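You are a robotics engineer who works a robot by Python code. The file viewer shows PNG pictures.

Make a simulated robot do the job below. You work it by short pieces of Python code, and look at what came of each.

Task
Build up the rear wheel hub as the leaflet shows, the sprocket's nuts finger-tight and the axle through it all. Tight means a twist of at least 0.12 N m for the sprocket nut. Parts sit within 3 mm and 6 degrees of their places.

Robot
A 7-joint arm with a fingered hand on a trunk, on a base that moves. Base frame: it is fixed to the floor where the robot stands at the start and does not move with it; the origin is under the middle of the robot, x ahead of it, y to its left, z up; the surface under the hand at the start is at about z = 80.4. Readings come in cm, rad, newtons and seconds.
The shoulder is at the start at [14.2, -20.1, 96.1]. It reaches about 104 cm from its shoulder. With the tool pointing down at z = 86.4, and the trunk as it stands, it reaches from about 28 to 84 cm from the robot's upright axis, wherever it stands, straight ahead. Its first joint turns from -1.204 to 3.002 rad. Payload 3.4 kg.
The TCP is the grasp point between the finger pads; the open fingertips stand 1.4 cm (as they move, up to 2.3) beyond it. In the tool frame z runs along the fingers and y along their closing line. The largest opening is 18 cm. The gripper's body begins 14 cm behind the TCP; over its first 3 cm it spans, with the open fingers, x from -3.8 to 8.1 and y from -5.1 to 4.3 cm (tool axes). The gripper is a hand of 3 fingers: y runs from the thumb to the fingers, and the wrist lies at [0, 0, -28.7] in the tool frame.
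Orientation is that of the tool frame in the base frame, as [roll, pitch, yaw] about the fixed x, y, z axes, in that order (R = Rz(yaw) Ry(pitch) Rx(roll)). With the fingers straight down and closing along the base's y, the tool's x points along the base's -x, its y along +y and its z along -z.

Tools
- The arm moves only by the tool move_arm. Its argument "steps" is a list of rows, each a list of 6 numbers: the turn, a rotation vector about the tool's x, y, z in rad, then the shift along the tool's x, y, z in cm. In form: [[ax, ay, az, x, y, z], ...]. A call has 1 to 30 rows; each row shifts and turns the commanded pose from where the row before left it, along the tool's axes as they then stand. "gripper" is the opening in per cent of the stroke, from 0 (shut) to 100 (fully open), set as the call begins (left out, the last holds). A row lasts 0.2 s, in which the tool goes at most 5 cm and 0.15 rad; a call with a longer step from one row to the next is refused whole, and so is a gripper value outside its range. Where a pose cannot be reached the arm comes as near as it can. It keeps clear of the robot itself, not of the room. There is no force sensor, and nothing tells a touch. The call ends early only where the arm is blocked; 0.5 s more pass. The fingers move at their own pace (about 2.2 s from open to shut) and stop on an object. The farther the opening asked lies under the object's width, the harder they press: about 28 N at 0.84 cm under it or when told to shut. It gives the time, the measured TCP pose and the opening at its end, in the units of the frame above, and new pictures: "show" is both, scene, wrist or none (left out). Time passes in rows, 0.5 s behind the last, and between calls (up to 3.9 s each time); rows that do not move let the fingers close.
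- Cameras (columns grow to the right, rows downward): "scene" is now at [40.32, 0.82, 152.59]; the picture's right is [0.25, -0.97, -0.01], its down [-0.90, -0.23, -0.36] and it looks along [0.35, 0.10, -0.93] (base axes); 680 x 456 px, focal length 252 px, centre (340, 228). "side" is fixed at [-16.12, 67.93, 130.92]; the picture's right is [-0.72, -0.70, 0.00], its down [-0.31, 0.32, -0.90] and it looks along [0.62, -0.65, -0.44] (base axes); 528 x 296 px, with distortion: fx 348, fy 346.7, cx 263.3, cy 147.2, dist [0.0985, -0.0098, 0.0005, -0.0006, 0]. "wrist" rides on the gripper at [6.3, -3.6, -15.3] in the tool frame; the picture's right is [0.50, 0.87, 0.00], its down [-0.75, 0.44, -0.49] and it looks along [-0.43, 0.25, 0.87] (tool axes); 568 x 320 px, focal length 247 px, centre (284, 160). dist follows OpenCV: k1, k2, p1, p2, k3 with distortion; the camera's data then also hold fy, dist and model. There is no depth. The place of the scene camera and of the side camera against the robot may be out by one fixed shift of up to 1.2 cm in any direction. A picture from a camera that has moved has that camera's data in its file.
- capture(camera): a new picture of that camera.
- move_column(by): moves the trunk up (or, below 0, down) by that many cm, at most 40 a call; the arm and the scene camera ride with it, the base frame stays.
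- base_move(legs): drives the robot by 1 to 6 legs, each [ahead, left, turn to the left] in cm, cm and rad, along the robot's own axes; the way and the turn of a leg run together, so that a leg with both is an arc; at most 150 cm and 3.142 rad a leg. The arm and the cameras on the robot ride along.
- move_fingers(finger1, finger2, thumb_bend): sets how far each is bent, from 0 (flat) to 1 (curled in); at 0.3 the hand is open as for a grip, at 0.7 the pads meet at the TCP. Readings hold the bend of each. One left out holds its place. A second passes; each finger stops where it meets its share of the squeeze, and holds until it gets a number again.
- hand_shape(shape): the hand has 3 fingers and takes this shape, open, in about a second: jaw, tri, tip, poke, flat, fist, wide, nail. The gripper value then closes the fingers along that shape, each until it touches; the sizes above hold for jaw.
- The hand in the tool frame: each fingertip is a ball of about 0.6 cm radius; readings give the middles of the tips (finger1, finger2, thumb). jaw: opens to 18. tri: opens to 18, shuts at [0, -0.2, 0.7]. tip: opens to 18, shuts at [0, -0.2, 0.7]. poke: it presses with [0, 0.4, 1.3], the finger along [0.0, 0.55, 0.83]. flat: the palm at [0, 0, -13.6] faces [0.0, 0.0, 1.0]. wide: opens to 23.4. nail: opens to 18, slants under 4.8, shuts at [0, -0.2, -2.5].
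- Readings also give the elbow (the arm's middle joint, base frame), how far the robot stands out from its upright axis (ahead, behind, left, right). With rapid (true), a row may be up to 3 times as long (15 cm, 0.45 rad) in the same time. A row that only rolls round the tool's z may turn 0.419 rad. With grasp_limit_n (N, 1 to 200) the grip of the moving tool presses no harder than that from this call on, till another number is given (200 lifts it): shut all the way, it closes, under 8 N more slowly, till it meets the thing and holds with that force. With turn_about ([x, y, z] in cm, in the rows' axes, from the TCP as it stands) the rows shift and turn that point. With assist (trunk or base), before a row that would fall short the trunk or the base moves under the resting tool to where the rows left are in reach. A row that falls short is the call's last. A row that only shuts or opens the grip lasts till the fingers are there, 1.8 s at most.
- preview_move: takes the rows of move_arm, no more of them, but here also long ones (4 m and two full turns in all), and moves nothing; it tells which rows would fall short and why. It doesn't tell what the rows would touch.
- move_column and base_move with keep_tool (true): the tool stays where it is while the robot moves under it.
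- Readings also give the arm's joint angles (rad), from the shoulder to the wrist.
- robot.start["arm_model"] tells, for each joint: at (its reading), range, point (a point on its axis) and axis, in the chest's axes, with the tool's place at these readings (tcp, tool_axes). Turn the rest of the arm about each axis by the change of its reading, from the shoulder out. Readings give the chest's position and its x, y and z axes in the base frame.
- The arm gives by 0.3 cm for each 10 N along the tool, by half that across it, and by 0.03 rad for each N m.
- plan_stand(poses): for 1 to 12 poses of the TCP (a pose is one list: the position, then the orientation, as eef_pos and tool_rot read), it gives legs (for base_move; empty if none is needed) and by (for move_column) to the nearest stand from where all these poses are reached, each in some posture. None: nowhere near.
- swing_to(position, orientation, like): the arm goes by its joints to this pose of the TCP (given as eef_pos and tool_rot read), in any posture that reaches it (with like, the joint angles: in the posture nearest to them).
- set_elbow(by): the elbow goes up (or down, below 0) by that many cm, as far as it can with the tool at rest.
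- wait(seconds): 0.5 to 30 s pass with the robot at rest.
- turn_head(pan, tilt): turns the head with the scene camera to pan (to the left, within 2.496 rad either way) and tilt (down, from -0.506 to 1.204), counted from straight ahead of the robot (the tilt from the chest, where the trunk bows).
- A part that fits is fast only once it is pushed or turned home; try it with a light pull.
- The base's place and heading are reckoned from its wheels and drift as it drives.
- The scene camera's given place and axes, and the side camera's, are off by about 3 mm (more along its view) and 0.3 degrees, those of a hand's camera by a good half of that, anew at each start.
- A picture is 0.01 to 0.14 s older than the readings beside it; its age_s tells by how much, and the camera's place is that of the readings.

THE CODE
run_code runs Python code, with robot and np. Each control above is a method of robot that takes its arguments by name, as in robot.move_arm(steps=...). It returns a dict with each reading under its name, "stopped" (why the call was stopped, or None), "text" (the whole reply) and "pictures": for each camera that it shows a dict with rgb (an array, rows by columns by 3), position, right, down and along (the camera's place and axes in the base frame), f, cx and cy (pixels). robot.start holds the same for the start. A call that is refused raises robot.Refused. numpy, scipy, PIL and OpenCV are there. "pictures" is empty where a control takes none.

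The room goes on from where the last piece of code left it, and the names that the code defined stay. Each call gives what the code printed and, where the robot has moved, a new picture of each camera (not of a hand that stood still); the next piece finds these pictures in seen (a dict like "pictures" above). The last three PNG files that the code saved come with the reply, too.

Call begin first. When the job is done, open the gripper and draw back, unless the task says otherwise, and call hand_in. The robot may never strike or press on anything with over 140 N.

Request:
begin()

```text
The code runs in /workdir/runs/start0.
t: 0.0
eef_pos: [47.37, -22.32, 104.31]
tool_rot: [3.141, -0.001, -3.141]
width: 18.01
shape: jaw
bend: [0.3, 0.3, 0.3]
fingertips: [[8.24, 4.81, 0.69], [-8.24, 4.8, 0.74], [-0.03, -9.57, 0.76]]
joint angles: [2.927, 0.915, -1.778, 1.712, -0.918, 2.011, 2.457]
elbow: [30.31, -48.48, 116.51]
trunk travel left (down, up): [-7.5, 46.7]
robot x, y, heading: [0.05, 0.1, -0.003]
stands out: [58.3, 25.6, 23.9, 57.0]
chest position: [12.8, -0.43, 96.81]
chest axes: [[0.9091, 0.0019, -0.4166], [0.0, 1.0, 0.0046], [0.4166, -0.0042, 0.9091]]
head pan, tilt: [0.257, 1.201]
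at 0 s; pictures: scene, wrist, side
```

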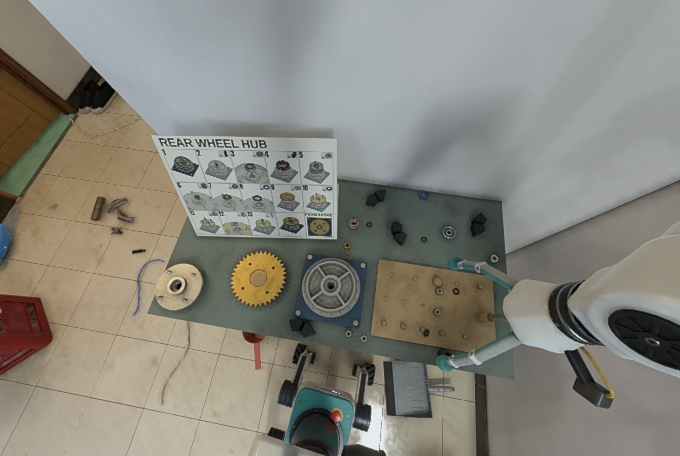

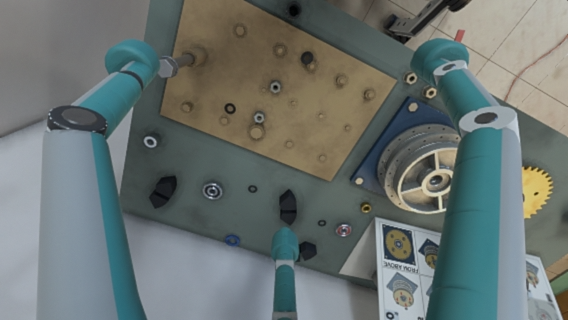

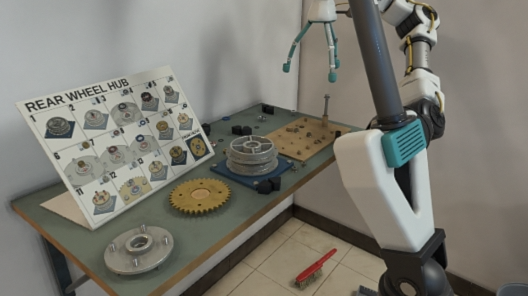

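```python
import numpy as np, cv2, json
from PIL import Image
s=robot.start
for k,v in s.items():
    if k not in('pictures','text'): print(k, v)
for k,p in s['pictures'].items():
    print(k,{a:(b if a!='rgb' else b.shape) for a,b in p.items()})
def crop(img,x0,y0,x1,y1,sc,name):
    im=Image.fromarray(img[y0:y1,x0:x1]).resize((int((x1-x0)*sc),int((y1-y0)*sc)),Image.LANCZOS); im.save(name)
crop(s['pictures']['scene']['rgb'],140,125,350,245,6,'a.png')
crop(s['pictures']['scene']['rgb'],280,170,520,380,5,'b.png')
crop(s['pictures']['side']['rgb'],0,50,370,290,4,'c.png')
```

```text
stopped None
t 0.0
eef_pos [47.37, -22.32, 104.31]
tool_rot [3.141, -0.001, -3.141]
width 18.01
shape jaw
bend [0.3, 0.3, 0.3]
fingertips [[8.24, 4.81, 0.69], [-8.24, 4.8, 0.74], [-0.03, -9.57, 0.76]]
joint angles [2.927, 0.915, -1.778, 1.712, -0.918, 2.011, 2.457]
elbow [30.31, -48.48, 116.51]
trunk travel left (down, up) [-7.5, 46.7]
robot x, y, heading [0.05, 0.1, -0.003]
stands out [58.3, 25.6, 23.9, 57.0]
chest position [12.8, -0.43, 96.81]
chest axes [[0.9091, 0.0019, -0.4166], [0.0, 1.0, 0.0046], [0.4166, -0.0042, 0.9091]]
head pan, tilt [0.257, 1.201]
arm_model {'at': [2.92692, 0.91385, -1.77901, 1.71199, -0.91735, 2.0101, 2.45673], 'range': [[-1.15192, 2.96706], [-0.40143, 2.56563], [-2.56563, 2.56563], [0.03491, 2.51327], [-2.86234, 2.86234], [-2.00713, 2.00713], [-3.00197, 3.00197]], 'point': [[1.5, -12.16, -0.03], [1.48, -19.65, 0.0], [2.93, -28.76, 6.93], [7.49, -48.11, 25.4], [11.96, -42.33, 34.68], [15.6, -21.11, 47.48], [17.92, -21.16, 42.49]], 'axis': [[-0.0019, -1.0, 0.0042], [0.9781, -0.0028, -0.2083], [0.1257, -0.7896, 0.6007], [-0.9226, 0.1296, 0.3634], [0.3435, 0.705, 0.6205], [-0.7004, 0.6324, -0.3308], [0.4201, -0.0093, -0.9074]], 'slides': [False, False, False, False,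 False, False, False], 'tcp': [27.67, -21.37, 21.42], 'tool_axes': [[-0.9075, -0.0001, -0.4202], [0.0038, 1.0, -0.0085], [0.4201, -0.0093, -0.9074]]}
scene {'position': array([ 40.32,   0.82, 152.59]), 'right': array([ 0.2536, -0.9673, -0.0057]), 'down': array([-0.9033, -0.2347, -0.359 ]), 'along': array([ 0.3459,  0.0962, -0.9333]), 'f': 252.2, 'cx': 340.0, 'cy': 228.0, 'age_s': 0.033, 'rgb': (456, 680, 3)}
wrist {'position': array([ 41.07, -25.95, 119.5 ]), 'right': array([-5.004e-01,  8.658e-01,  5.000e-04]), 'down': array([0.7542, 0.4356, 0.4914]), 'along': array([ 0.4252,  0.2462, -0.871 ]), 'f': 246.8, 'cx': 284.0, 'cy': 160.0, 'age_s': 0.031, 'rgb': (320, 568, 3)}
side {'position': array([-16.12,  67.93, 130.92]), 'right': array([-0.7187, -0.6954,  0.    ]), 'down': array([-0.3052,  0.3155, -0.8985]), 'along': array([ 0.6248, -0.6457, -0.4389]), 'f': 348.0, 'cx': 263.3, 'cy': 147.2, 'fy': 346.7, 'dist': array([ 0.0985, -0.0098,  0.0005, -0.0006,  0.    ]), 'model': 'radial', 'age_s': 0.072, 'rgb': (296, 528, 3)}
at 0 s; pictures: a.png, b.png, c.png
```

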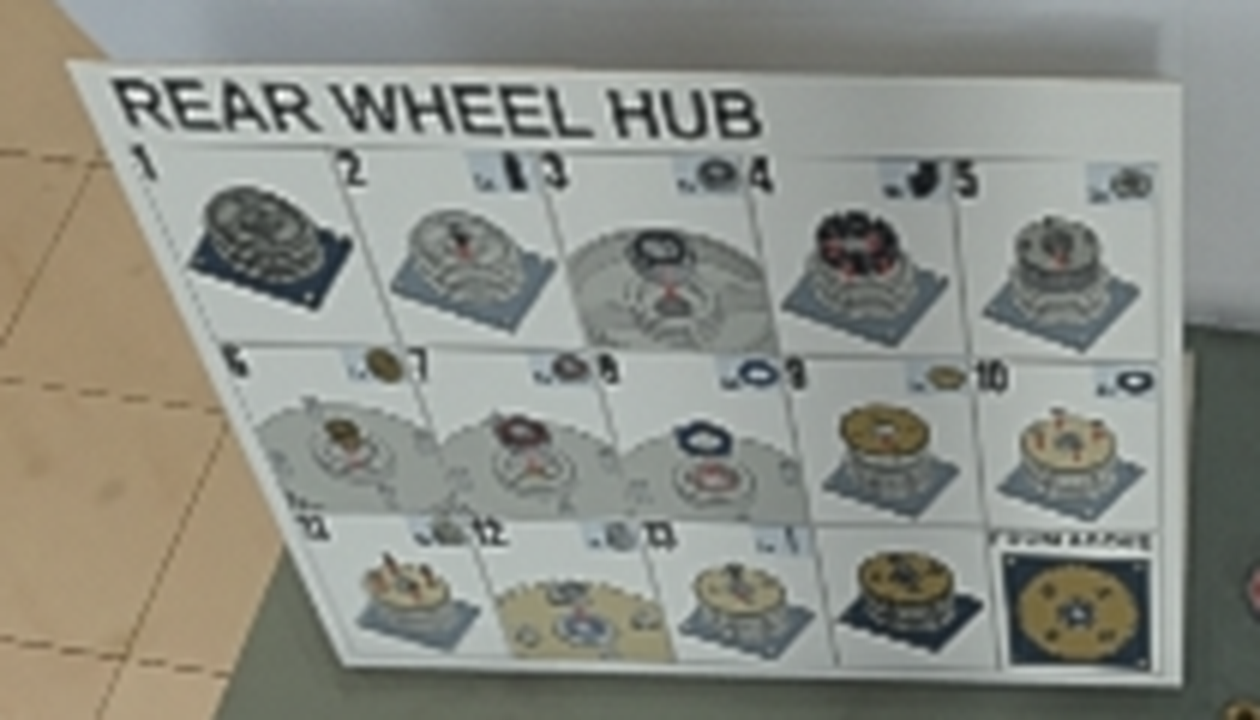

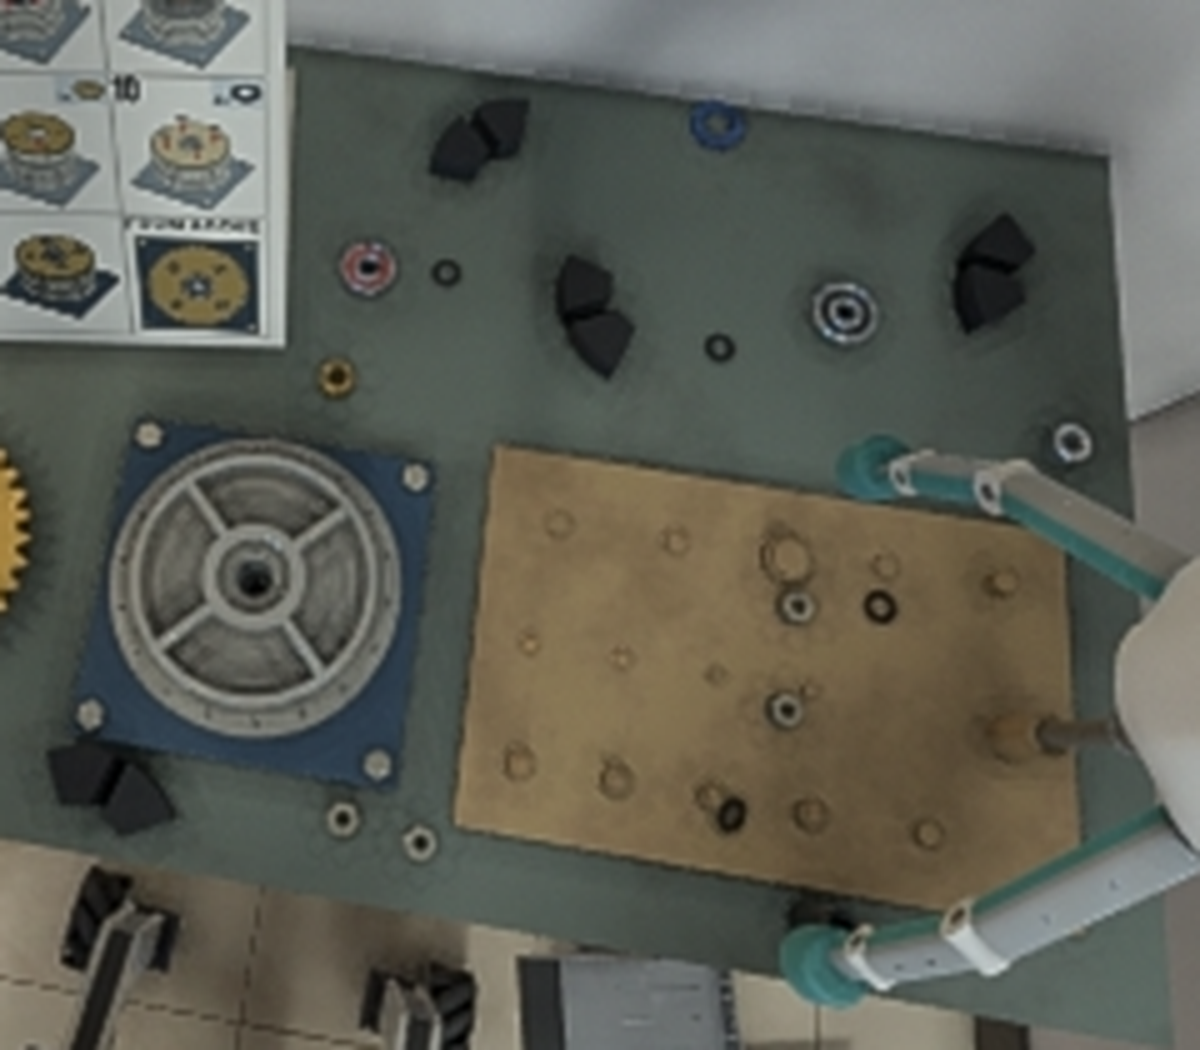

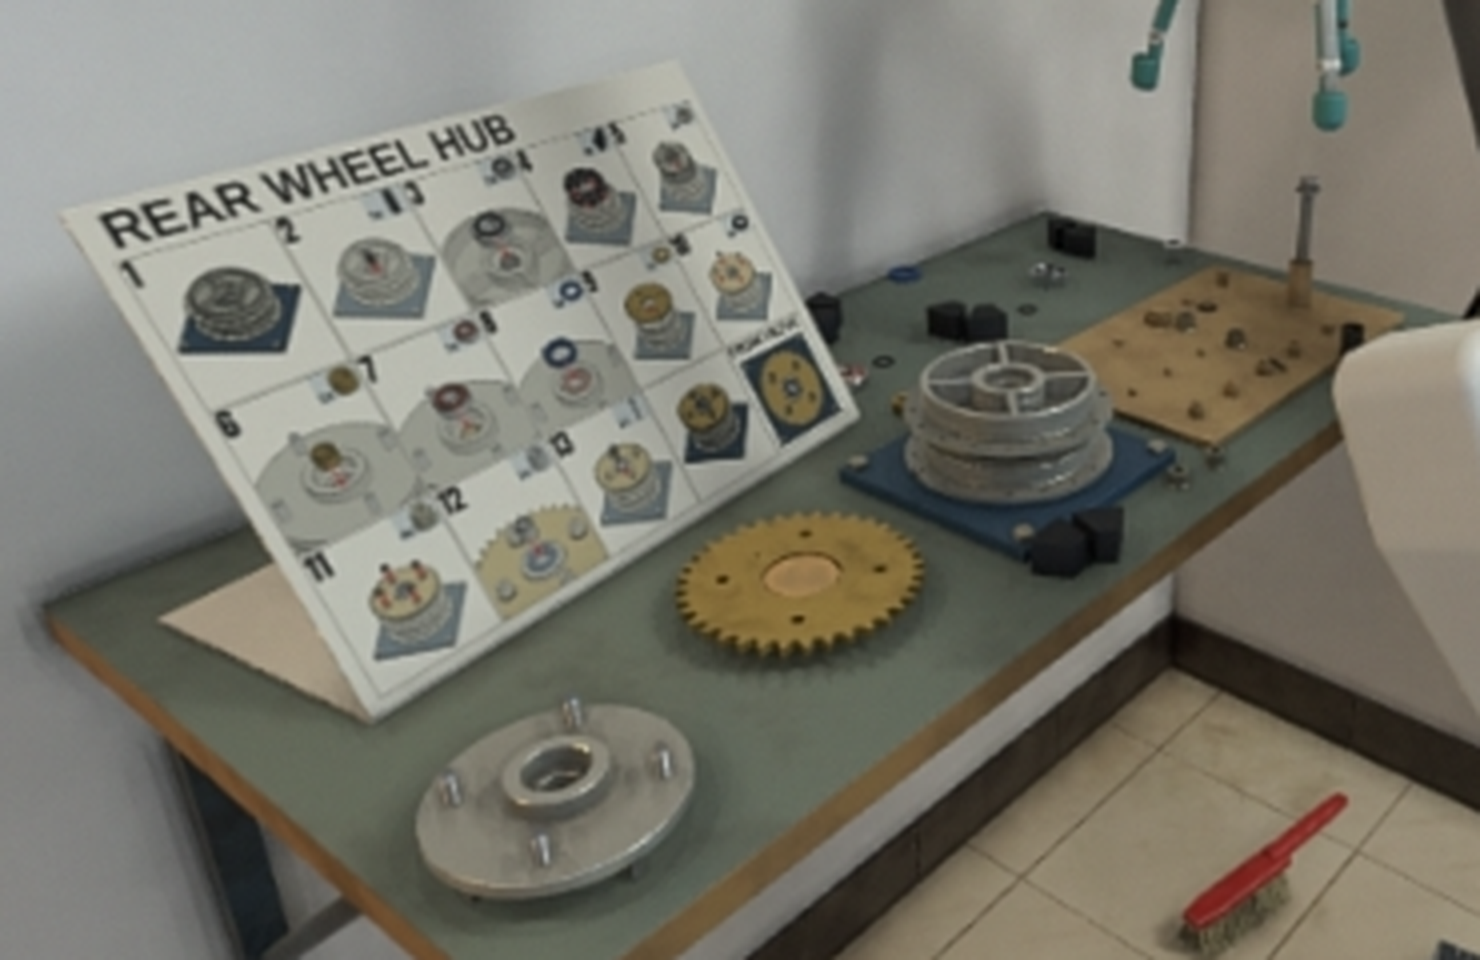

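```python
from scipy.spatial.transform import Rotation as Rot
np.set_printoptions(precision=3,suppress=True,linewidth=160)
def Rm(rpy): return Rot.from_euler('xyz',rpy).as_matrix()
def ray(cam,u,v):
    if 'dist' in cam:
        K=np.array([[cam['f'],0,cam['cx']],[0,cam['fy'],cam['cy']],[0,0,1]])
        x,y=cv2.undistortPoints(np.array([[[u,v]]],float),K,np.array(cam['dist']))[0,0]
    else:
        x=(u-cam['cx'])/cam['f']; y=(v-cam['cy'])/cam['f']
    d=np.array(cam['along'])+x*np.array(cam['right'])+y*np.array(cam['down'])
    return np.array(cam['position'],float),d/np.linalg.norm(d)
def onz(cam,u,v,z):
    o,d=ray(cam,u,v); return o+d*(z-o[2])/d[2]
def proj(cam,P):
    P=np.asarray(P,float)-np.array(cam['position'])
    z=P@np.array(cam['along']); x=P@np.array(cam['right'])/z; y=P@np.array(cam['down'])/z
    if 'dist' in cam:
        k1,k2,p1,p2,k3=cam['dist']; r2=x*x+y*y; s=1+k1*r2+k2*r2*r2+k3*r2**3
        x,y=x*s+2*p1*x*y+p2*(r2+2*x*x), y*s+p1*(r2+2*y*y)+2*p2*x*y
        return np.stack([cam['cx']+cam['f']*x,cam['cy']+cam['fy']*y],-1)
    return np.stack([cam['cx']+cam['f']*x,cam['cy']+cam['f']*y],-1)
def tri(obs):
    A=np.zeros((3,3));b=np.zeros(3)
    for cam,u,v in obs:
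        o,d=ray(cam,u,v);M=np.eye(3)-np.outer(d,d);A+=M;b+=M@o
    P=np.linalg.solve(A,b)
    return P,[np.round(proj(c,P)-[u,v],1) for c,u,v in obs]
S0=robot.start['pictures']
sc=S0['scene']
for n,(u,v),z in [('hub',(331,285),87),('carrier',(176,286),83),('sprocket',(259,277),82),('damp1',(376,198),82),('damp2',(398,233),82),('damp3',(478,224),82),('damp4',(302,327),82),
  ('redb',(353.6,223.4),81),('blkb',(449,232.6),81),('seal',(423.6,195),81),('brass',(347.4,245.4),81),('silver',(494.4,258.4),81),('w1',(369.2,224.6),80.5),('w2',(423.8,239.6),80.5),('w3',(456,291.4),81),('w4',(426,333),81),
  ('n1',(348.6,333.6),81),('n2',(364,338.6),81),('n3',(439.6,291.4),82),('n4',(437.4,312),82),('axle',(483,317),82),('tube',(444,353),82),
  ('leafBL',(197,236),80.4),('leafBR',(337,239),80.4),('tabFL',(148,314),80.4),('tabFR',(514,378),80.4),('tabBR',(502,201),80.4)]:
    print(n,onz(sc,u,v,z))
print(tri([(sc,152,135),(S0['side'],15,103)]),tri([(sc,337,139),(S0['side'],170,65.5)]),tri([(sc,197,236),(S0['side'],93,230)]),tri([(sc,337,239.5),(S0['side'],215,154)]))
print(tri([(sc,331,285),(S0['side'],252,144.5),(S0['wrist'],436,183)]))
print(tri([(S0['side'],327,96),(S0['wrist'],165,68)]))
```

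```text
hub [48.901  5.843 87.   ]
carrier [38.481 46.971 83.   ]
sprocket [46.591 26.291 82.   ]
damp1 [79.087 -0.285 82.   ]
damp2 [69.277 -8.993 82.   ]
damp3 [ 78.166 -31.745  82.   ]
damp4 [37.236 10.673 82.   ]
redb [69.36   4.551 81.   ]
blkb [ 73.674 -23.958  81.   ]
seal [ 84.502 -14.795  81.   ]
brass [62.062  4.677 81.   ]
silver [ 68.974 -37.477  81.   ]
w1 [70.381 -0.16  80.5  ]
w2 [ 69.757 -17.057  80.5  ]
w3 [ 56.747 -27.624  81.   ]
w4 [ 44.036 -21.05   81.   ]
n1 [38.756 -1.496 81.   ]
n2 [38.608 -5.66  81.   ]
n3 [ 55.389 -22.908  82.   ]
n4 [ 49.886 -22.968  82.   ]
axle [ 51.668 -34.706  82.   ]
tube [ 40.495 -25.741  82.   ]
leafBL [53.62  49.682 80.4  ]
leafBR [63.409  8.235 80.4  ]
tabFL [29.664 52.493 80.4  ]
tabFR [ 39.292 -43.768  80.4  ]
tabBR [ 88.968 -39.353  80.4  ]
(array([ 68.377,  52.583, 106.857]), [array([0.3, 0.3]), array([-0.5, -0.3])]) (array([ 77.705,  11.485, 106.757]), [array([0.4, 0.9]), array([-0.7, -0.4])]) (array([53.461, 49.295, 80.764]), [array([0.3, 0.4]), array([-0.7, -0.2])]) (array([63.116,  8.112, 80.631]), [array([0.1, 0.3]), array([-0.3, -0.1])])
(array([48.558,  5.698, 87.855]), [array([0.1, 1. ]), array([0.1, 0.3]), array([-0.6,  1.9])])
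(array([ 51.043, -34.404,  92.573]), [array([0.4, 0.1]), array([0.3, 1.5])])
at 0 s; pictures: none, as the robot has not moved
```

```python
ST={'last':robot.start}
def pose(r=None):
    r=r or ST['last']; return np.array(r['eef_pos'],float),Rm(r['tool_rot'])
def upd(r):
    if 'eef_pos' in r: ST['last']=r
    if r.get('stopped'): print('STOPPED:',r['stopped'])
    return r
def rows_between(p0,R0,p1,R1,step=4.0,astep=0.13,n=None):
    rv=Rot.from_matrix(R0.T@R1).as_rotvec()
    if n is None: n=int(max(1,np.ceil(np.linalg.norm(p1-p0)/step-1e-9),np.ceil(np.linalg.norm(rv)/astep-1e-9)))
    rows=[];R=R0.copy();dR=Rot.from_rotvec(rv/n).as_matrix()
    for i in range(n):
        rows.append(list(rv/n)+list(R.T@((p1-p0)/n))); R=R@dR
    return [[float(x) for x in r] for r in rows]
def Rdown(a):
    # fingers straight down; a = turn about base z from the start orientation
    return Rot.from_euler('z',a).as_matrix()@np.diag([-1.,1,-1])
p0,R0=pose()
w=S0['wrist']
CAMt=R0.T@(w['position']-p0); CAMR=R0.T@np.stack([w['right'],w['down'],w['along']],1)
print(CAMt,CAMR)
U_,_,V_=np.linalg.svd(CAMR);CAMR=U_@V_
LBL=np.array([53.46,49.3,80.7]);LBR=np.array([63.1,8.1,80.7]);LTL=np.array([68.3,52.6,106.8])
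lw=(LBR-LBL)/np.linalg.norm(LBR-LBL); lu=(LTL-LBL); lu-=lw*(lu@lw); lu/=np.linalg.norm(lu); ln=np.cross(lw,lu)
print(lw,lu,ln)
def campose(C,along,right):
    along=along/np.linalg.norm(along); right=right-along*(right@along); right/=np.linalg.norm(right)
    Rc=np.stack([right,np.cross(along,right),along],1); R=Rc@CAMR.T
    return C-R@CAMt,R
for sgn in (1,-1):
  for a in (32,10):
    P=LBL+lw*a+lu*15
    p1,R1=campose(P+ln*28,-ln,sgn*lw)
    print(sgn,a,p1,R1[:,2])
    r=robot.preview_move(steps=rows_between(p0,R0,p1,R1,n=10)); print(r['text'])
```

```text
[  6.317  -3.617 -15.186] [[ 0.5   -0.754 -0.426]
 [ 0.866  0.435  0.245]
 [ 0.001 -0.492  0.871]]
[ 0.228 -0.974  0.   ] [0.49  0.115 0.864] [-0.841 -0.197  0.503]
1 32 [ 59.23   17.803 100.275] [ 0.974  0.227 -0.013]
every row is in reach
fingertips at the last pose, as now bent (base frame): [[61.8, 10.0, 105.1], [59.8, 18.0, 90.7], [58.0, 26.2, 105.0]]
1 10 [ 54.218  39.225 100.275] [ 0.974  0.227 -0.013]
would fall short: row 8, 9, 10 (row 8: joint 1, 2 at its end (1 is at the shoulder); short by 6.0 cm and 0.262 rad; the last pose is in reach with the trunk moved by 15.0 cm; with assist the robot looks for a place from which the rows are in reach)
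fingertips at the last pose, as now bent (base frame): [[56.8, 31.4, 105.0], [54.8, 39.4, 90.6], [53.0, 47.6, 105.0]]
-1 32 [58.129 17.511 98.32 ] [ 0.491  0.116 -0.863]
would fall short: row 8, 9, 10 (row 8: joint 1, 7 at its end (1 is at the shoulder); short by 3.1 cm and 0.052 rad; another posture of the arm reaches the last pose; with assist the robot looks for a place from which the rows are in reach)
fingertips at the last pose, as now bent (base frame): [[52.5, 24.8, 95.3], [66.5, 19.6, 102.5], [56.3, 8.6, 95.3]]
-1 10 [53.117 38.932 98.32 ] [ 0.491  0.116 -0.863]
would fall short: row 6, 7, 8, 9, 10 (row 6: joint 1, 7 at its end (1 is at the shoulder); short by 2.1 cm and 0.035 rad; no clear posture reaches the last pose from here; it does with the base 7.1 cm ahead and 7.1 to the left; it does with the tool turned by [0.052, 0.244, 0.07] rad about the base axes; with assist the robot looks for a place from which the rows are in reach)
fingertips at the last pose, as now bent (base frame): [[47.5, 46.2, 95.2], [61.5, 41.0, 102.5], [51.3, 30.0, 95.2]]
at 0 s; pictures: scene, wrist, side
```

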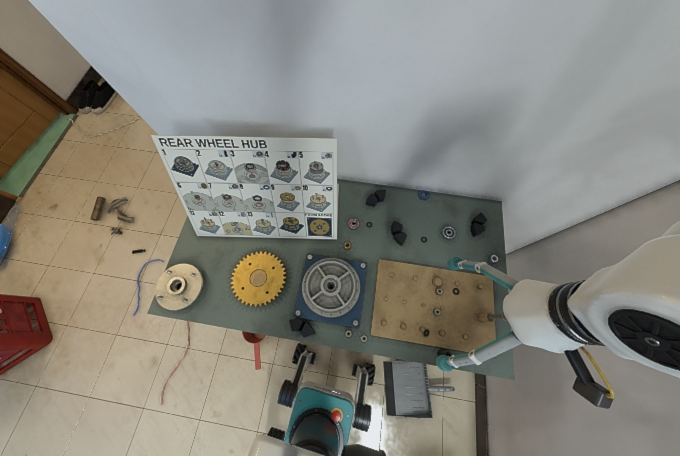

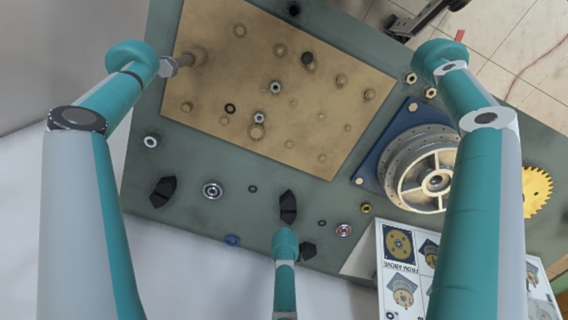

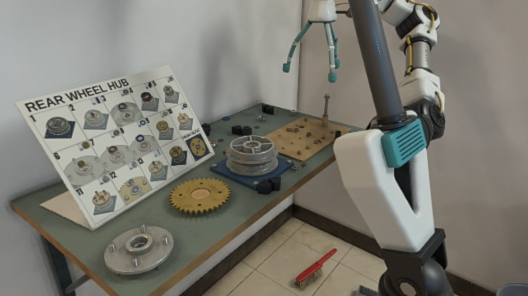

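```python
r=upd(robot.move_column(by=18)); print(r['text'])
```

```text
t: 2.9
eef_pos: [47.41, -22.31, 122.11]
tool_rot: [3.141, -0.001, 3.14]
width: 18.01
shape: jaw
bend: [0.3, 0.3, 0.3]
fingertips: [[8.24, 4.81, 0.69], [-8.24, 4.8, 0.74], [-0.03, -9.57, 0.76]]
joint angles: [2.484, 0.806, -1.752, 1.473, -1.051, 2.012, 2.306]
elbow: [26.51, -45.44, 134.49]
trunk travel left (down, up): [-25.5, 28.7]
robot x, y, heading: [0.06, 0.1, -0.003]
stands out: [57.6, 25.6, 23.8, 54.0]
chest position: [3.96, -0.56, 114.56]
chest axes: [[0.9924, 0.0006, -0.1231], [-0.0001, 1.0, 0.0046], [0.1231, -0.0046, 0.9924]]
head pan, tilt: [0.257, 1.201]
at 3 s; pictures: scene, wrist, side
```

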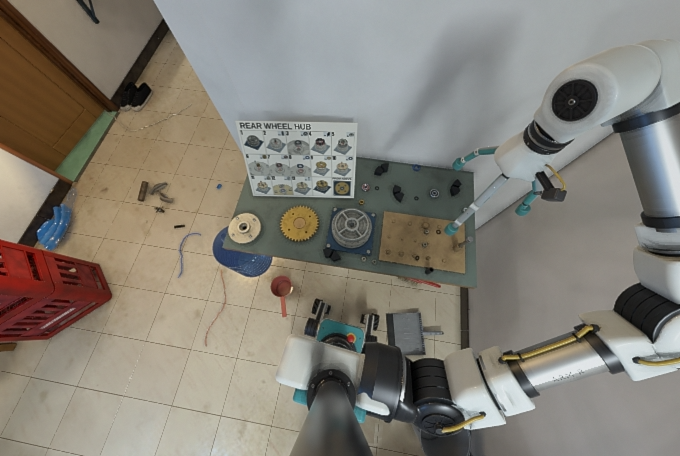

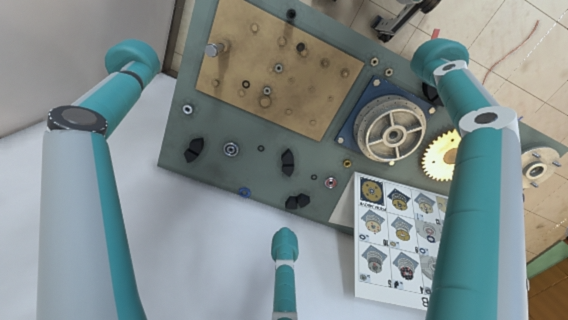

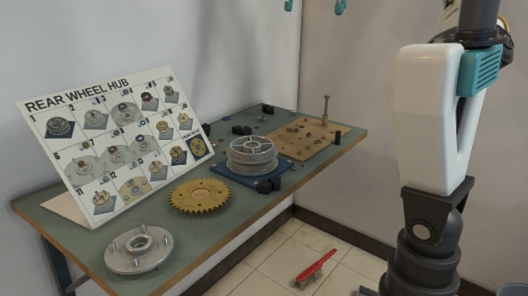

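```python
p0,R0=pose()
for sgn in (1,-1):
  for a in (32,21,10):
    P=LBL+lw*a+lu*15
    p1,R1=campose(P+ln*28,-ln,sgn*lw)
    print(sgn,a,p1,R1[:,2])
    r=robot.preview_move(steps=rows_between(p0,R0,p1,R1,n=10)); print(r['text']); 
print(r.keys())
```

```text
1 32 [ 59.23   17.803 100.275] [ 0.974  0.227 -0.013]
every row is in reach
fingertips at the last pose, as now bent (base frame): [[61.7, 9.9, 105.3], [59.7, 17.9, 90.9], [57.9, 26.1, 105.2]]
1 21 [ 56.724  28.514 100.275] [ 0.974  0.227 -0.013]
would fall short: row 8 (row 8: the arm would meet the robot's body; short by 2.4 cm and 0.122 rad; another posture of the arm reaches the last pose; with assist the robot looks for a place from which the rows are in reach)
fingertips at the last pose, as now bent (base frame): [[59.2, 20.7, 105.2], [57.1, 28.7, 90.8], [55.4, 36.8, 105.2]]
1 10 [ 54.218  39.225 100.275] [ 0.974  0.227 -0.013]
would fall short: row 7, 8, 9, 10 (row 7: the arm would meet the robot's body; short by 4.1 cm and 0.175 rad; another posture of the arm reaches the last pose; with assist the robot looks for a place from which the rows are in reach)
fingertips at the last pose, as now bent (base frame): [[56.7, 31.4, 105.2], [54.6, 39.4, 90.8], [52.9, 47.5, 105.2]]
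-1 32 [58.129 17.511 98.32 ] [ 0.491  0.116 -0.863]
every row is in reach
fingertips at the last pose, as now bent (base frame): [[52.4, 24.8, 95.4], [66.4, 19.5, 102.7], [56.2, 8.6, 95.5]]
-1 21 [55.623 28.222 98.32 ] [ 0.491  0.116 -0.863]
would fall short: row 10 (row 10: joint 2, 7 at its end (1 is at the shoulder); short by 1.7 cm and 0.017 rad; another posture of the arm reaches the last pose; with assist the robot looks for a place from which the rows are in reach)
fingertips at the last pose, as now bent (base frame): [[49.9, 35.5, 95.5], [63.9, 30.3, 102.7], [53.7, 19.3, 95.5]]
-1 10 [53.117 38.932 98.32 ] [ 0.491  0.116 -0.863]
would fall short: row 9, 10 (row 9: joint 2, 7 at its end (1 is at the shoulder); short by 2.4 cm and 0.035 rad; no clear posture reaches the last pose from here; it does with the base 7.1 cm ahead and 7.1 to the left; it does with the tool turned by [0.052, 0.244, 0.07] rad about the base axes; with assist the robot looks for a place from which the rows are in reach)
fingertips at the last pose, as now bent (base frame): [[47.3, 46.2, 95.4], [61.3, 41.0, 102.7], [51.1, 30.0, 95.4]]
dict_keys(['stopped', 'text', 'would fall short', 'fingertips at the last pose, as now bent (base frame)', 'pictures'])
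at 3 s; pictures: scene, wrist, side
```

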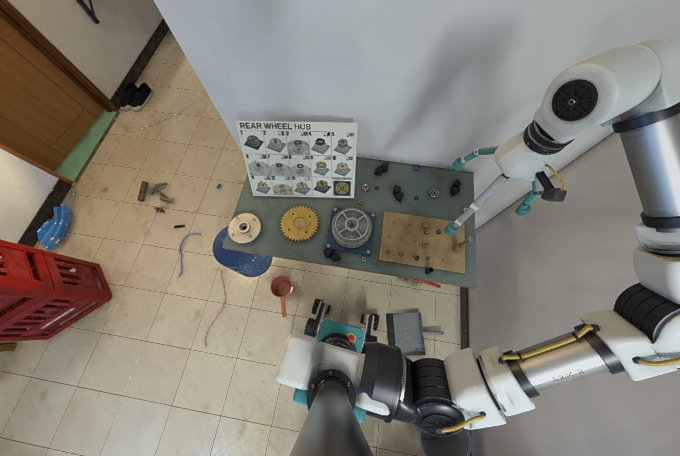

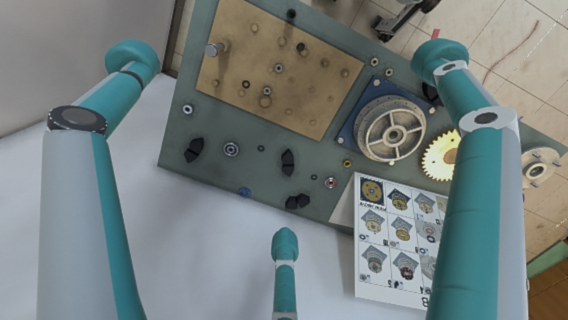

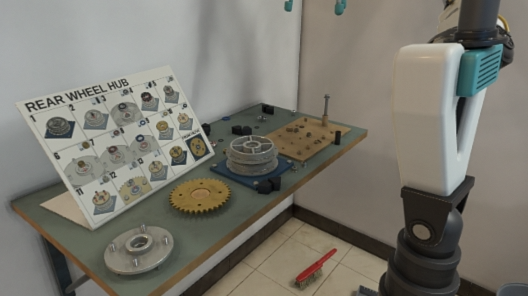

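```python
AM=robot.start['arm_model']
Q0=np.array(AM['at']);QR=np.array(AM['range']);AP=np.array(AM['point']);AA=np.array(AM['axis']);AA=AA/np.linalg.norm(AA,axis=1)[:,None]
def chest(r=None):
    r=r or ST['last']; return np.array(r['chest position']),np.array(r['chest axes']).T
def fk(q,ch=None,full=False):
    cp,cR=ch or chest()
    R=np.eye(3);t=np.zeros(3);pts=[];axs=[]
    for i in range(7):
        pts.append(cp+cR@(R@AP[i]+t));axs.append(cR@R@AA[i])
        Ri=Rot.from_rotvec(AA[i]*(q[i]-Q0[i])).as_matrix()
        t=t+R@(AP[i]-Ri@AP[i]);R=R@Ri
    p=cp+cR@(R@np.array(AM['tcp'])+t);Rt=cR@R@np.array(AM['tool_axes']).T
    return (p,Rt,np.array(pts),np.array(axs)) if full else (p,Rt)
print(fk(ST['last']['joint angles'],full=True))
LOG=[]
def send(rows,**kw):
    r=None
    for i in range(0,len(rows),30):
        k=dict(kw)
        if i+30<len(rows): k.pop('show',None)
        r=upd(robot.move_arm(steps=rows[i:i+30],**k))
        if r.get('stopped'): break
    return r
def goto(p,R=None,step=4.0,astep=0.13,**kw):
    p0,R0=pose()
    if R is None:R=R0
    r=send(rows_between(p0,R0,np.array(p,float),R,step,astep),**kw)
    p2,R2=pose()
    e=p2-p; er=Rot.from_matrix(R2@R.T).as_rotvec()
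    if np.linalg.norm(e)>0.15 or np.linalg.norm(er)>0.012: print('goto err',e,er)
    return r
def st():
    r=ST['last'];print('t',r['t'],'pos',r['eef_pos'],'rot',r['tool_rot'],'w',r['width'],r['shape'],'q',r['joint angles'],'trunk',r['trunk travel left (down, up)'])
P=LBL+lw*32+lu*15
p1,R1=campose(P+ln*28,-ln,-lw)
goto([52,5,112],R1);st()
r=goto(p1,R1,show='wrist');st();print(p1)
def rectify(cam,a0,a1,b0,b1,sc):
    A,B=np.meshgrid(np.arange(a0,a1,1/sc),np.arange(b1,b0,-1/sc))
    uv=proj(cam,LBL+A[...,None]*lw+B[...,None]*lu).astype(np.float32)
    return cv2.remap(cam['rgb'],uv[...,0],uv[...,1],cv2.INTER_CUBIC)
Image.fromarray(rectify(r['pictures']['wrist'],14,44,-1,30,40)).save('a.png')
```

```text
(array([ 46.93 , -21.996, 122.378]), array([[-1.   ,  0.003,  0.004],
       [ 0.003,  1.   , -0.005],
       [-0.004, -0.005, -1.   ]]), array([[  5.446, -12.719, 114.29 ],
       [  5.431, -20.209, 114.29 ],
       [ 11.017, -28.543, 119.989],
       [ 26.075, -45.822, 134.519],
       [ 35.053, -41.444, 140.824],
       [ 46.819, -21.866, 151.099],
       [ 46.848, -21.892, 145.596]]), array([[-0.001, -1.   , -0.   ],
       [ 0.714, -0.001, -0.701],
       [ 0.484, -0.722,  0.494],
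       [-0.611,  0.125,  0.782],
       [ 0.671,  0.606,  0.427],
       [-0.668,  0.744, -0.006],
       [ 0.004, -0.005, -1.   ]]))
goto err [ 0.19 -0.26  0.18] [ 0.001 -0.    -0.001]
t 6.3 pos [52.19, 4.74, 112.18] rot [2.856, 0.452, 2.781] w 18.01 jaw q [2.899, 0.244, -2.335, 1.876, -0.901, 0.838, 3.012] trunk [-25.5, 28.7]
goto err [-0.289  0.109  0.16 ] [-0.004 -0.    -0.001]
t 8.0 pos [57.84, 17.62, 98.48] rot [2.861, 0.454, 2.783] w 18.01 jaw q [2.731, -0.26, -2.522, 1.653, -0.682, 0.51, 3.028] trunk [-25.5, 28.7]
[58.129 17.511 98.32 ]
at 8 s; pictures: scene, wrist, side, a.png
```

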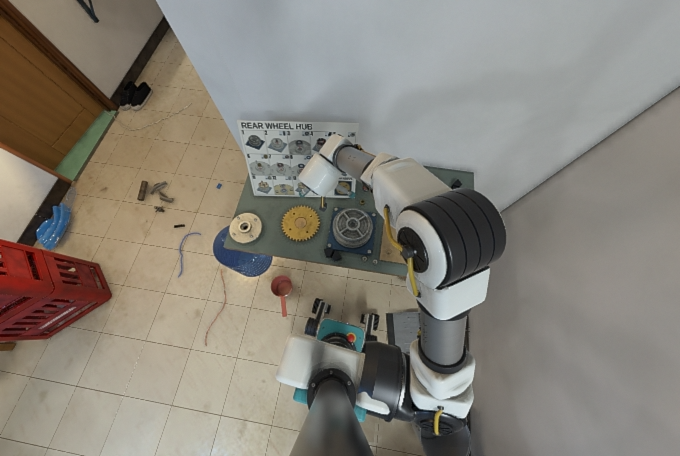

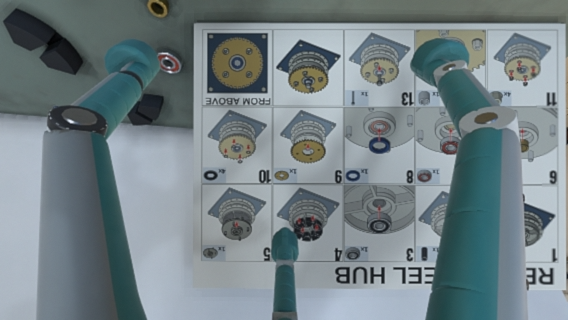

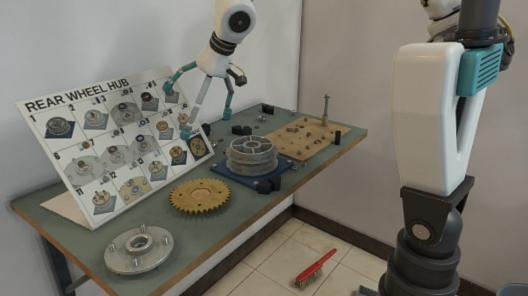

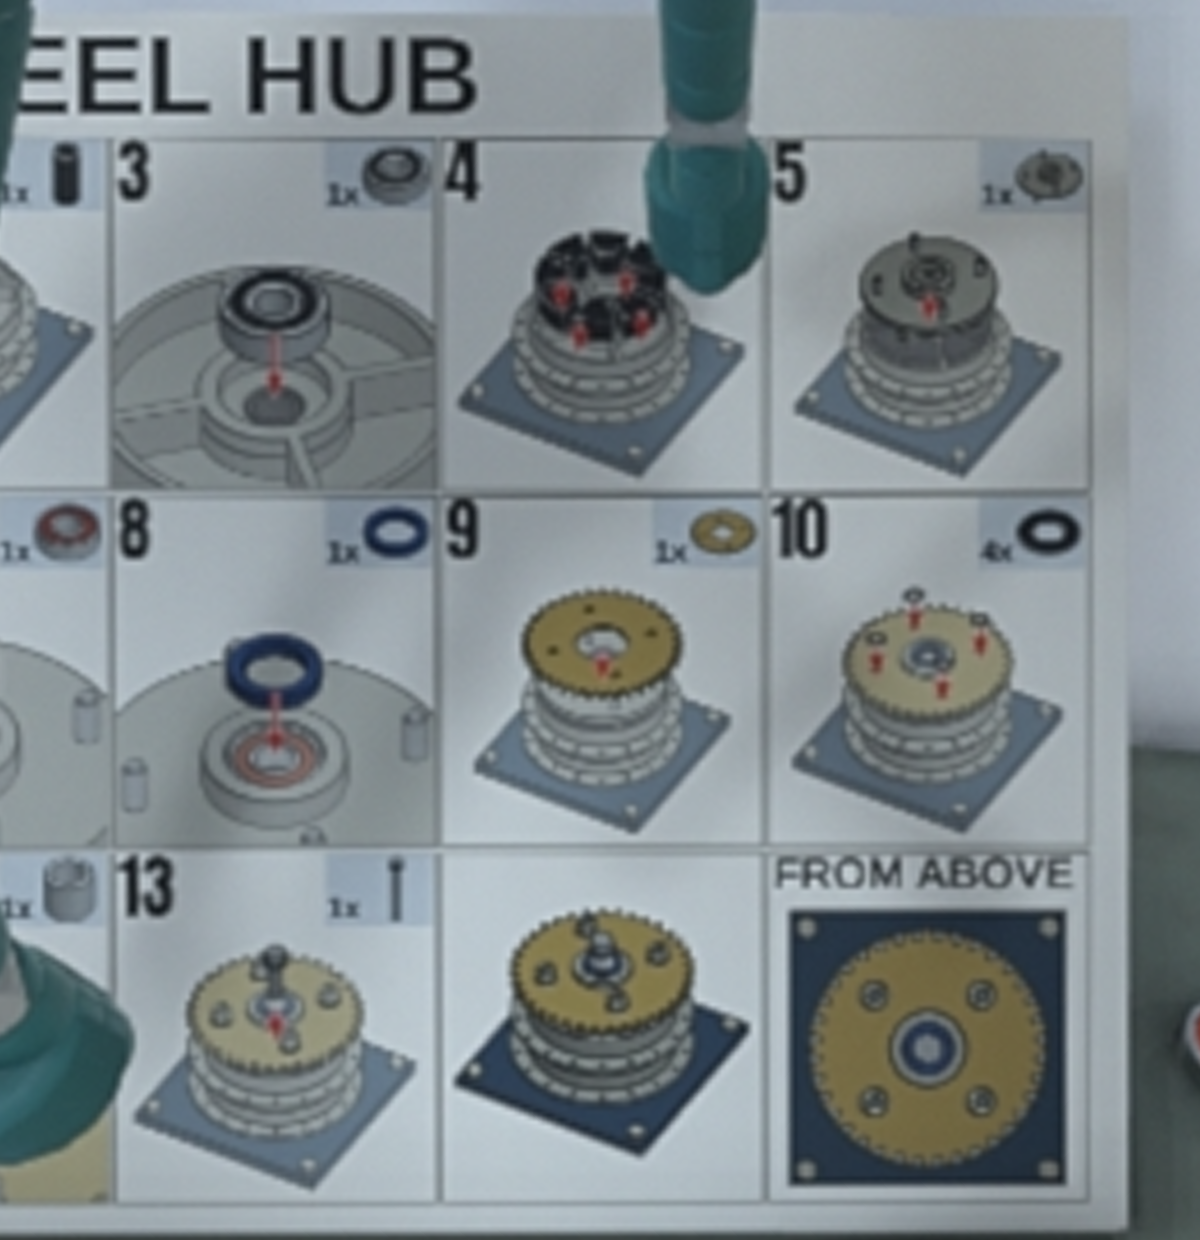

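```python
def lookat(C,P,right): return campose(np.array(C,float),np.array(P,float)-np.array(C,float),np.array(right,float))
C=LBL+lw*24+lu*17+ln*26
p1,R1=lookat(C,LBL+lw*14+lu*15,-lw)
p0,R0=pose()
r=robot.preview_move(steps=rows_between(p0,R0,p1,R1));print(r['text'])
tips=np.array(r['fingertips at the last pose, as now bent (base frame)']);print((tips-LBL)@ln)
```

```text
every row is in reach
fingertips at the last pose, as now bent (base frame): [[48.1, 37.1, 97.4], [63.8, 35.4, 102.3], [56.4, 23.1, 94.0]]
[15.317  4.908  9.378]
at 8 s; pictures: scene, wrist, side
```

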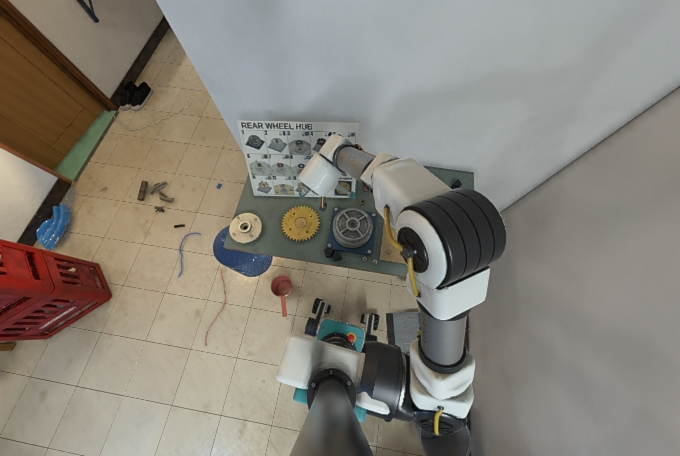

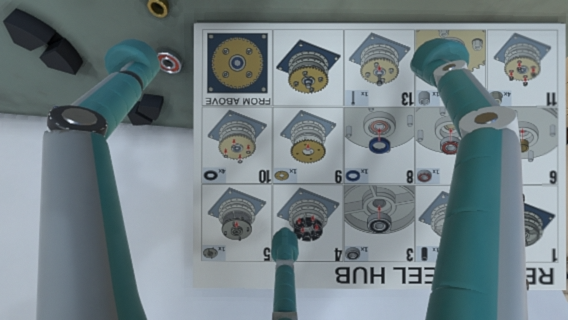

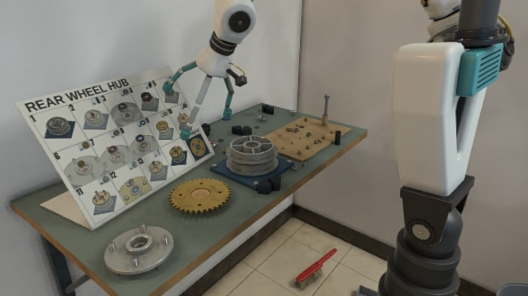

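```python
r=goto(p1,R1,show='wrist');st();print(p1)
Image.fromarray(rectify(r['pictures']['wrist'],-1,29,-1,28,40)).save('a.png')
```

```text
goto err [-0.086  0.179  0.071] [-0.003  0.002 -0.001]
t 9.4 pos [55.88, 31.58, 98.7] rot [2.708, 0.295, 3.037] w 18.01 jaw q [2.452, -0.213, -2.311, 1.407, -0.623, 0.557, 2.698] trunk [-25.5, 28.7]
[55.966 31.401 98.629]
at 9 s; pictures: scene, wrist, side, a.png
```

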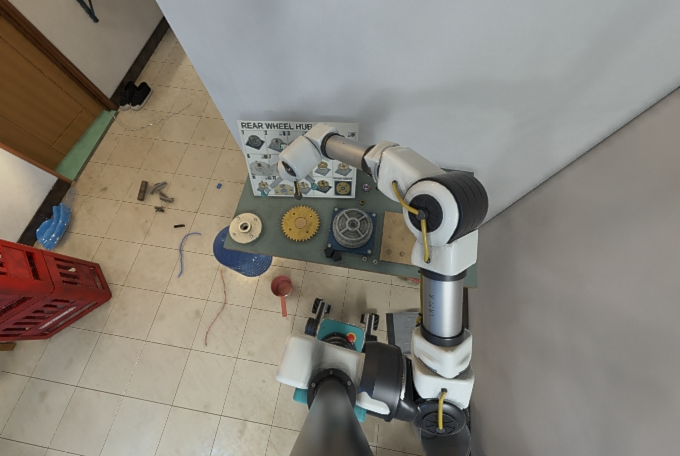

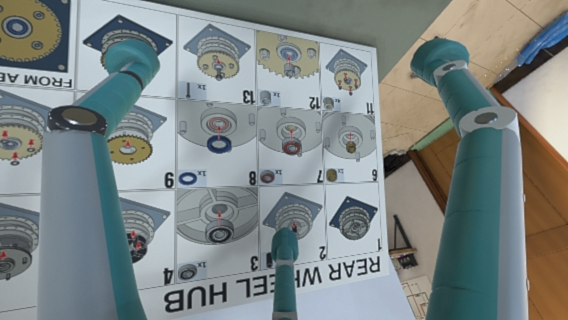

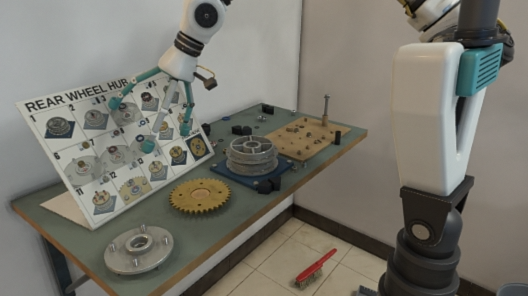

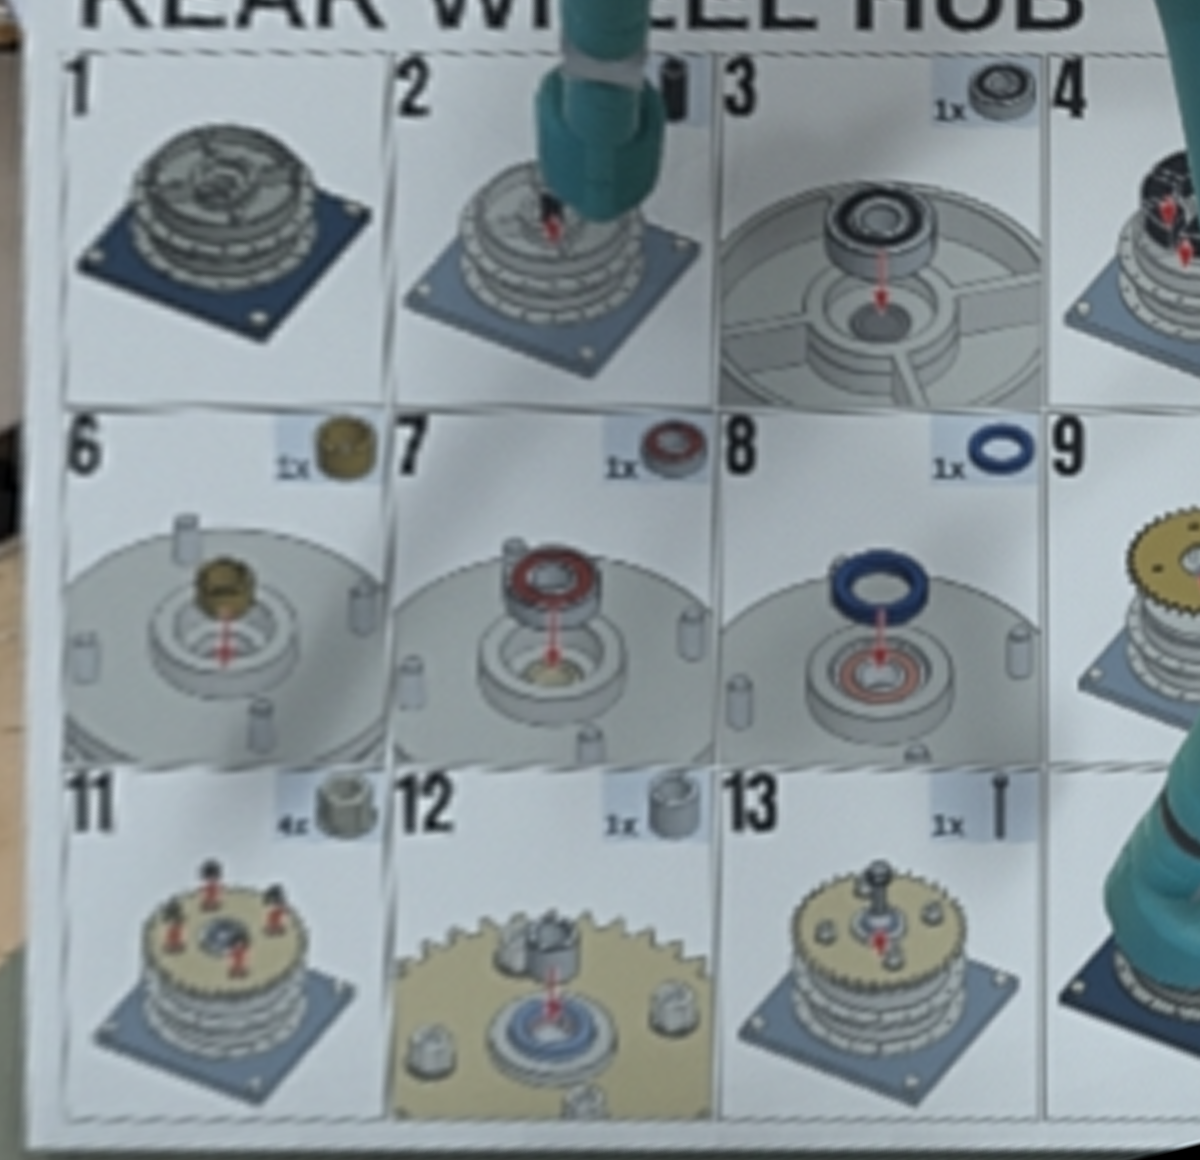

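```python
C=LBL+lw*31+lu*25+ln*24.5
p1,R1=lookat(C,LBL+lw*31+lu*23,-lw*np.cos(0.3)-lu*np.sin(0.3))
tips=np.array(ST['last']['fingertips'])@R1.T+p1;print((tips-LBL)@ln, p1, R1)
p0,R0=pose()
r=robot.preview_move(steps=rows_between(p0,R0,p1,R1));print(r['text'])
if 'every row' in r['text'] and ((tips-LBL)@ln).min()>2.2:
    goto(p0+ln*4,R0)
    goto(p1+ln*4,R1)
    r=goto(p1,R1,show='wrist',step=2);st()
    Image.fromarray(rectify(r['pictures']['wrist'],24,42,17,27,80)).save('a.png')
```

```text
[10.111  1.908  9.662] [ 65.061  19.818 104.141] [[-0.882  0.068  0.467]
 [ 0.056  0.998 -0.039]
 [-0.468 -0.008 -0.884]]
every row is in reach
fingertips at the last pose, as now bent (base frame): [[58.4, 25.0, 99.4], [73.0, 24.1, 107.2], [64.8, 10.2, 103.3]]
at 9 s; pictures: scene, wrist, side
```

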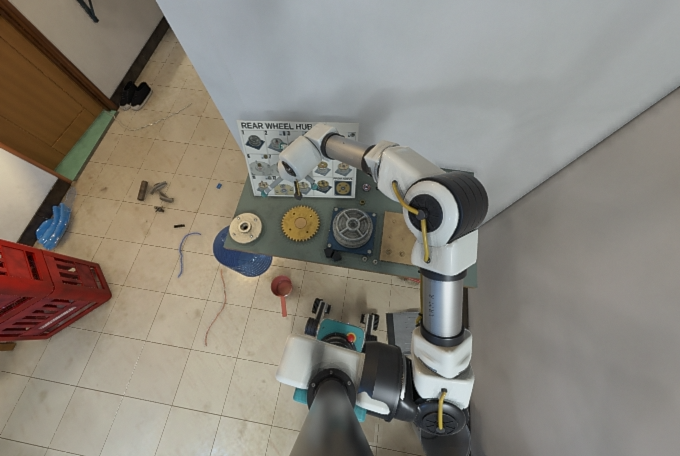

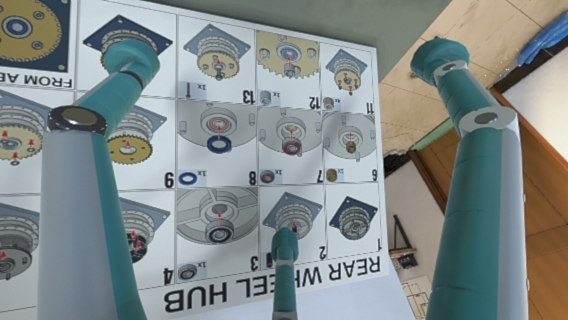

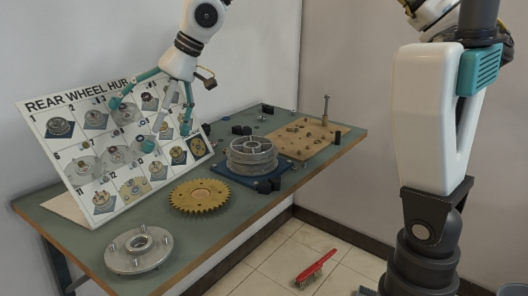

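```python
p1=p1+ln*1.5
goto(p0+ln*4,R0)
goto(p1+ln*4,R1)
r=goto(p1,R1,show='wrist',step=2);st()
Image.fromarray(rectify(r['pictures']['wrist'],24,42,17,27,80)).save('a.png')
```

```text
goto err [ 0.046  0.037 -0.183] [ 0.004 -0.    -0.002]
goto err [-0.043  0.014 -0.379] [ 0.002 -0.001  0.009]
goto err [-0.089 -0.053  0.384] [ 0.001 -0.002 -0.001]
t 13.3 pos [63.71, 19.47, 105.28] rot [-3.133, 0.489, 3.077] w 18.01 jaw q [2.473, -0.204, -2.239, 1.173, -0.972, 1.107, 2.749] trunk [-25.5, 28.7]
at 13 s; pictures: scene, wrist, side, a.png
```

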